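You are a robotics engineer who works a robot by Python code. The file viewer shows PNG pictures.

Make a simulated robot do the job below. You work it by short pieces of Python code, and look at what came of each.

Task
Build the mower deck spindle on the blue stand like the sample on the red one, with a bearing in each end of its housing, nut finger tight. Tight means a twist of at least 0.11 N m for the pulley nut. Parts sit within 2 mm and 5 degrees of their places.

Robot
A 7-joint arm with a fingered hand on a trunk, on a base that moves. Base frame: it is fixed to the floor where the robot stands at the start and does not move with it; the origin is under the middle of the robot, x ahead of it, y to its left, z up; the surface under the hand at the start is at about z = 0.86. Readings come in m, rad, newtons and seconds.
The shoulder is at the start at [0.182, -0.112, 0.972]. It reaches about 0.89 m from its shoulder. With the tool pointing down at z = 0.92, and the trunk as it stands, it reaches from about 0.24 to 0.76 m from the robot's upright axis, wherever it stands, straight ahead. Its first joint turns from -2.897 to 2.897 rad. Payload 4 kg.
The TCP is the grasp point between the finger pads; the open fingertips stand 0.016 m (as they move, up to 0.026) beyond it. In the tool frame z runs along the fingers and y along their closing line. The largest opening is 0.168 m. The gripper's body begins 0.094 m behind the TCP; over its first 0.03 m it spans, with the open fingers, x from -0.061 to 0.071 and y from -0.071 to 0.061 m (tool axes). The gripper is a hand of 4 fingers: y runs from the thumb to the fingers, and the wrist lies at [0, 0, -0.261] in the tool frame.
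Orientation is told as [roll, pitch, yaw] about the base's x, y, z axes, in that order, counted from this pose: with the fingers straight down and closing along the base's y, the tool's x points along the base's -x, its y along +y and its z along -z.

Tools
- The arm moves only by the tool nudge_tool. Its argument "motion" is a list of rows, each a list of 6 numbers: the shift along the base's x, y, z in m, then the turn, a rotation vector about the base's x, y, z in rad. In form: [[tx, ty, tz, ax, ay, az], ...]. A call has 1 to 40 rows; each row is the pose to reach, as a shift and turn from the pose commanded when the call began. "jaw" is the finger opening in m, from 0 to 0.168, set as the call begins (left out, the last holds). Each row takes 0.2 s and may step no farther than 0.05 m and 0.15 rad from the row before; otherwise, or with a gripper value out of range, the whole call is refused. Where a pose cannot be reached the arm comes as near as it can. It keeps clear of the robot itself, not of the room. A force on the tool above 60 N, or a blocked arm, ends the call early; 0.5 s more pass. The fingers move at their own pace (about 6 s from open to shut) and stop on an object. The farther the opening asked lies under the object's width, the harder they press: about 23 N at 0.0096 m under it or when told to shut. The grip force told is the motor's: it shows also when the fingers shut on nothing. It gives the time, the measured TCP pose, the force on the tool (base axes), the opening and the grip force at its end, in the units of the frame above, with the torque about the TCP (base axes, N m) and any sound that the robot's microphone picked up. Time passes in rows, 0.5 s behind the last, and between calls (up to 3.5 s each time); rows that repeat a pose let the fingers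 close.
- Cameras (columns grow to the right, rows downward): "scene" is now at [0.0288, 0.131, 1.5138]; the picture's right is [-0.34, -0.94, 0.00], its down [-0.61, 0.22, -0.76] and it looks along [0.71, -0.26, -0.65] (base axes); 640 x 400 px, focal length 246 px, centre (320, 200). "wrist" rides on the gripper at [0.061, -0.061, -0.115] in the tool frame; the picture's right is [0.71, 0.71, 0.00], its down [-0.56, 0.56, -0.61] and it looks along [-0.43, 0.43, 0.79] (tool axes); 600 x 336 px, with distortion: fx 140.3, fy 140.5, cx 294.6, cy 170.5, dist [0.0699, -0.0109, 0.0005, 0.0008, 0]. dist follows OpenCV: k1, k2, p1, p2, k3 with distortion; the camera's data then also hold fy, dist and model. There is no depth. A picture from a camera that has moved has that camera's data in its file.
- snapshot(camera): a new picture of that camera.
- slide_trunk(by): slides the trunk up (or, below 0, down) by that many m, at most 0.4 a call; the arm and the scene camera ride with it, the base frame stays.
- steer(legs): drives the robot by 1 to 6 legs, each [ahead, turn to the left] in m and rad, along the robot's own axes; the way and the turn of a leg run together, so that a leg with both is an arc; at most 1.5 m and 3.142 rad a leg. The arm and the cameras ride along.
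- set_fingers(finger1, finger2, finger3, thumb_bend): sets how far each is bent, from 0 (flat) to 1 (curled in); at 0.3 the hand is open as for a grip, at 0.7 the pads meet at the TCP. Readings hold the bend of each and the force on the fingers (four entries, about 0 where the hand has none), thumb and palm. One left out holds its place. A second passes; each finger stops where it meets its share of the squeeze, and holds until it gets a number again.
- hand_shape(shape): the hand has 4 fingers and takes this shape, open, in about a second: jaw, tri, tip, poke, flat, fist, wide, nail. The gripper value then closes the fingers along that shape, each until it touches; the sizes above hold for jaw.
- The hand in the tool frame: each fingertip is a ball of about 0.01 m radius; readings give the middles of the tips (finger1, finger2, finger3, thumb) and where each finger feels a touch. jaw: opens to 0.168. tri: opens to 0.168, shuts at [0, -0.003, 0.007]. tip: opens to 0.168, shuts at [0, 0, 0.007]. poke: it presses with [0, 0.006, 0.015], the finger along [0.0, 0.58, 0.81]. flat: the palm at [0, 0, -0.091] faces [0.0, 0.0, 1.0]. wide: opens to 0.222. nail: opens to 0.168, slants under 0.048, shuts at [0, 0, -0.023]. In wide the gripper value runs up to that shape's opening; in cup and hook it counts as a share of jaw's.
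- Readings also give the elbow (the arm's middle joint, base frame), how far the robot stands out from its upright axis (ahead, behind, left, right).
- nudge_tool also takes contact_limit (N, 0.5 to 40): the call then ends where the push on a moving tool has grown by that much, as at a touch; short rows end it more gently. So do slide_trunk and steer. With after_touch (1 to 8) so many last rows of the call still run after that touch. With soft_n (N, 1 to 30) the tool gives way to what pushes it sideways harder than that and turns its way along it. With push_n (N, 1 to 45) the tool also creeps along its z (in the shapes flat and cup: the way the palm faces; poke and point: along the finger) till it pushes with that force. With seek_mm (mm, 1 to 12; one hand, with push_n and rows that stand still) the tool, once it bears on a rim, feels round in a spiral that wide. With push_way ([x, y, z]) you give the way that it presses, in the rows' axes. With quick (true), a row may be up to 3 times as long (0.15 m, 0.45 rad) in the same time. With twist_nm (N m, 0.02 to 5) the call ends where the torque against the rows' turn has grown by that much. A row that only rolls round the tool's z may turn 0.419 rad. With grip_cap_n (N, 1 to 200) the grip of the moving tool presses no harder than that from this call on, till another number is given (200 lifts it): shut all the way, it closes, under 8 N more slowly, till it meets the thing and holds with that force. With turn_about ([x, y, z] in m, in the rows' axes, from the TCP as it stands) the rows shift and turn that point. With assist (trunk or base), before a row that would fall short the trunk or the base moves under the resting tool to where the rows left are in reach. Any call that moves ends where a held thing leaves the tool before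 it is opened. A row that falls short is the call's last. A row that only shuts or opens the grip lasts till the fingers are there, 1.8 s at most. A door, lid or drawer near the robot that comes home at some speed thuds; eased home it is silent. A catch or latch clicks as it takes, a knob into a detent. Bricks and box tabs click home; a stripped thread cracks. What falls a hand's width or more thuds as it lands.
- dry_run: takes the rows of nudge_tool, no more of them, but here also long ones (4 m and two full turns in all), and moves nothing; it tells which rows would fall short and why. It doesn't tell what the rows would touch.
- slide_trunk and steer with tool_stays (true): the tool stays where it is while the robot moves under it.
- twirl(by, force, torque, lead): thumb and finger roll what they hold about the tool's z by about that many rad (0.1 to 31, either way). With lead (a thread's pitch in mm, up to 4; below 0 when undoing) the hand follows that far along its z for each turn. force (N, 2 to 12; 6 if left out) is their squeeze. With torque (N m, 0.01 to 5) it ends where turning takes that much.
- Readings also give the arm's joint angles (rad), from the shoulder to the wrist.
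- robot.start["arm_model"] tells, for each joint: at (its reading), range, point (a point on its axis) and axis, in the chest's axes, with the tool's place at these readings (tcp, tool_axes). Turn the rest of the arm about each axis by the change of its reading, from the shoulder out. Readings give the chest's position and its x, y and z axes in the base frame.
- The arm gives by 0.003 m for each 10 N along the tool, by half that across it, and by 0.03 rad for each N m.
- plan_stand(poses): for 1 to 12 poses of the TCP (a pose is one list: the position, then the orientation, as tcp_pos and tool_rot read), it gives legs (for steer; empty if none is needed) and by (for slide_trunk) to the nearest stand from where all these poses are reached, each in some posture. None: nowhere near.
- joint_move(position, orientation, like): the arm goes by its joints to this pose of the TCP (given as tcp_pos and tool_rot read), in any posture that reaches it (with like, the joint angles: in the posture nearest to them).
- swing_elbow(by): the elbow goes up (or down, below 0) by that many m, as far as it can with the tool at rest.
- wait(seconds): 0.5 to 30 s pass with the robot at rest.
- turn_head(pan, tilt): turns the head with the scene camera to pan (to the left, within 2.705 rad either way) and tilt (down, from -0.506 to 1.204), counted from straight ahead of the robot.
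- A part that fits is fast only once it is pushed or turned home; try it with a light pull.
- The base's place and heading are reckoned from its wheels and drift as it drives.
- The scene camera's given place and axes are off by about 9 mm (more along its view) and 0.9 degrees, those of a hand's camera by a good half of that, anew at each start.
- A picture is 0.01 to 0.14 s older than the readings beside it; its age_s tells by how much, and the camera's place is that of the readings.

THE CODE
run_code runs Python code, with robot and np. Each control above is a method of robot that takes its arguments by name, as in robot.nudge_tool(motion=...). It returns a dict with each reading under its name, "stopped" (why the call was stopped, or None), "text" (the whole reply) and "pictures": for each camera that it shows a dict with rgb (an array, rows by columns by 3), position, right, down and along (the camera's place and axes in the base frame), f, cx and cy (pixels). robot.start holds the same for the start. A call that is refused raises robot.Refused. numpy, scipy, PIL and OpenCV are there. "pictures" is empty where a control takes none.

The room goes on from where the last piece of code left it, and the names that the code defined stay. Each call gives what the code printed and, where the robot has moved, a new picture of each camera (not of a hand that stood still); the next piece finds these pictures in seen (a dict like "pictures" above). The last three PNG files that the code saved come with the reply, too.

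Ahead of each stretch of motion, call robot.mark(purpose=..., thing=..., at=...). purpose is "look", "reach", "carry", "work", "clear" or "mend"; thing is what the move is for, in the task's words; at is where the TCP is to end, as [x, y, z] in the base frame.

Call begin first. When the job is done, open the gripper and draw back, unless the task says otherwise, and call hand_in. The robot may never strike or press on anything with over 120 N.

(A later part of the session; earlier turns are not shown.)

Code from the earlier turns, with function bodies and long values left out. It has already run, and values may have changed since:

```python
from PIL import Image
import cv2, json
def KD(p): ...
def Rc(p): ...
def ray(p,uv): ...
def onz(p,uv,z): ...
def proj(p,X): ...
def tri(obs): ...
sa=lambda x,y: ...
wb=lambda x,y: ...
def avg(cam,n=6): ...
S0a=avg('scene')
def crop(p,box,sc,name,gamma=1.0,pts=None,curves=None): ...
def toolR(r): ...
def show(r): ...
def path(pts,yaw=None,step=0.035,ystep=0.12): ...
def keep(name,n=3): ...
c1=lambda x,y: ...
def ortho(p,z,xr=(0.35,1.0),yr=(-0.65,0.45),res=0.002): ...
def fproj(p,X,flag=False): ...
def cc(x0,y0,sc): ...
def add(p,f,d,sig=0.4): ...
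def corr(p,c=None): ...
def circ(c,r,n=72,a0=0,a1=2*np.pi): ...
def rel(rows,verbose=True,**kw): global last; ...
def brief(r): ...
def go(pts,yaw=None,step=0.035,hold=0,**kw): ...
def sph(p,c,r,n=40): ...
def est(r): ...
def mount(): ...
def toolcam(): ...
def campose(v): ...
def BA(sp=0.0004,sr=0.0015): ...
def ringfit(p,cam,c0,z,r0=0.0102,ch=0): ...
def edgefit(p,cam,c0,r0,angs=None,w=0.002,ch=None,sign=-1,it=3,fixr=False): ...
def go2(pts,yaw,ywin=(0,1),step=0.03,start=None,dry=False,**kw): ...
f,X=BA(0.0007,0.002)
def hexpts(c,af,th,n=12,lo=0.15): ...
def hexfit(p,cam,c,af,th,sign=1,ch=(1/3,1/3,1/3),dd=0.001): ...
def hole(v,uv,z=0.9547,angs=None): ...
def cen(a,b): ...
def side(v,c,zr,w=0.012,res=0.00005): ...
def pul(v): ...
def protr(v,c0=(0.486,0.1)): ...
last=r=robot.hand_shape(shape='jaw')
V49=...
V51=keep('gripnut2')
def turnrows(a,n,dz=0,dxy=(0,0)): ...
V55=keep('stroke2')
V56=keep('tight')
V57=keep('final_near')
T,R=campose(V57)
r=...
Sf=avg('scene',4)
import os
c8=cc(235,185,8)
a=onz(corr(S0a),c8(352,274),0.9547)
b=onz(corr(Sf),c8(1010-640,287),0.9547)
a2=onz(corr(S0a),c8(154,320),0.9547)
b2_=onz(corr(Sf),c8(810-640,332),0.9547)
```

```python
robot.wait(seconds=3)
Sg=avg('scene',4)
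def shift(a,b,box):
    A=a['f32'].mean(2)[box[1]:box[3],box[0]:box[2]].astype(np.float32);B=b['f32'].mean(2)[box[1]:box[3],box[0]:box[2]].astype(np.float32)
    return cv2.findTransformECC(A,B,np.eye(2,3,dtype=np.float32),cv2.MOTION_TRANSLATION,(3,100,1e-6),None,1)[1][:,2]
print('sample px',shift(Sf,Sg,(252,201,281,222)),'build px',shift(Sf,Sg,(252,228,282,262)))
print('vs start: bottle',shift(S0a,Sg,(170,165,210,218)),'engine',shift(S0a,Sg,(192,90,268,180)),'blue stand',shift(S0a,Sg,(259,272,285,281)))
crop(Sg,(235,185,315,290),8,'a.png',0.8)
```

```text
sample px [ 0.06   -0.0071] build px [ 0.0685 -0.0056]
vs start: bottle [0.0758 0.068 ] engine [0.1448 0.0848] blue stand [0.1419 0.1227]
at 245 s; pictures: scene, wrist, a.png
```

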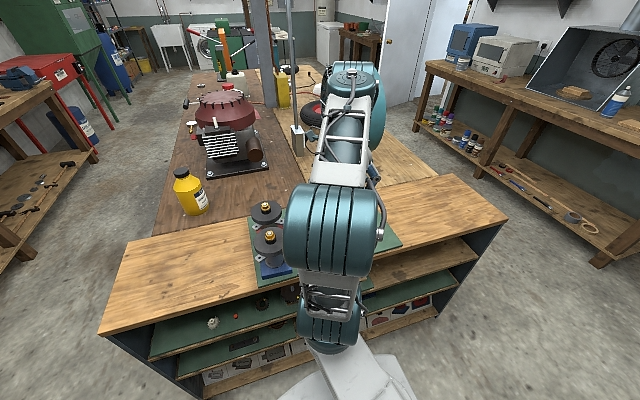

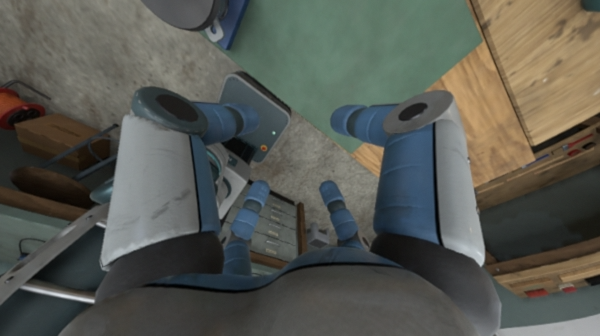

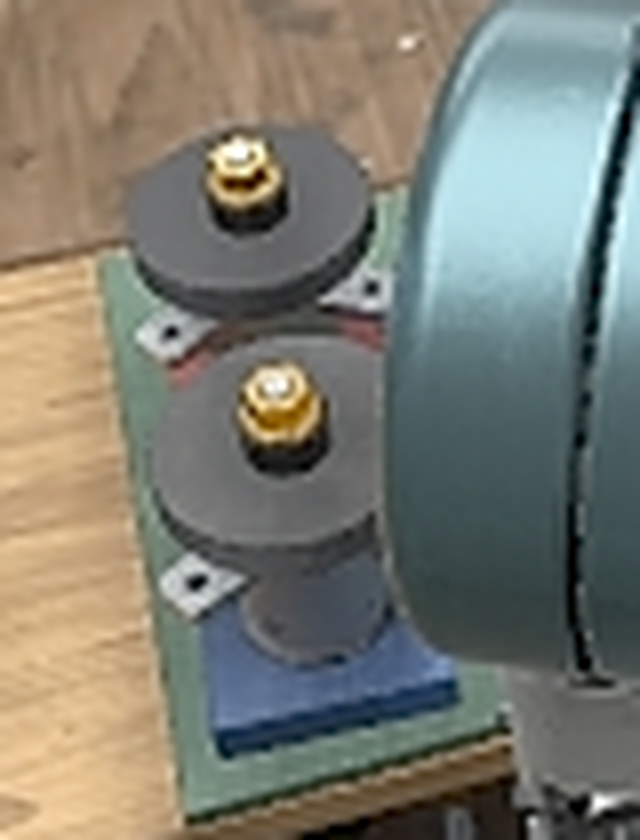

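Request:
hand_in()

```text
Handed in.
```

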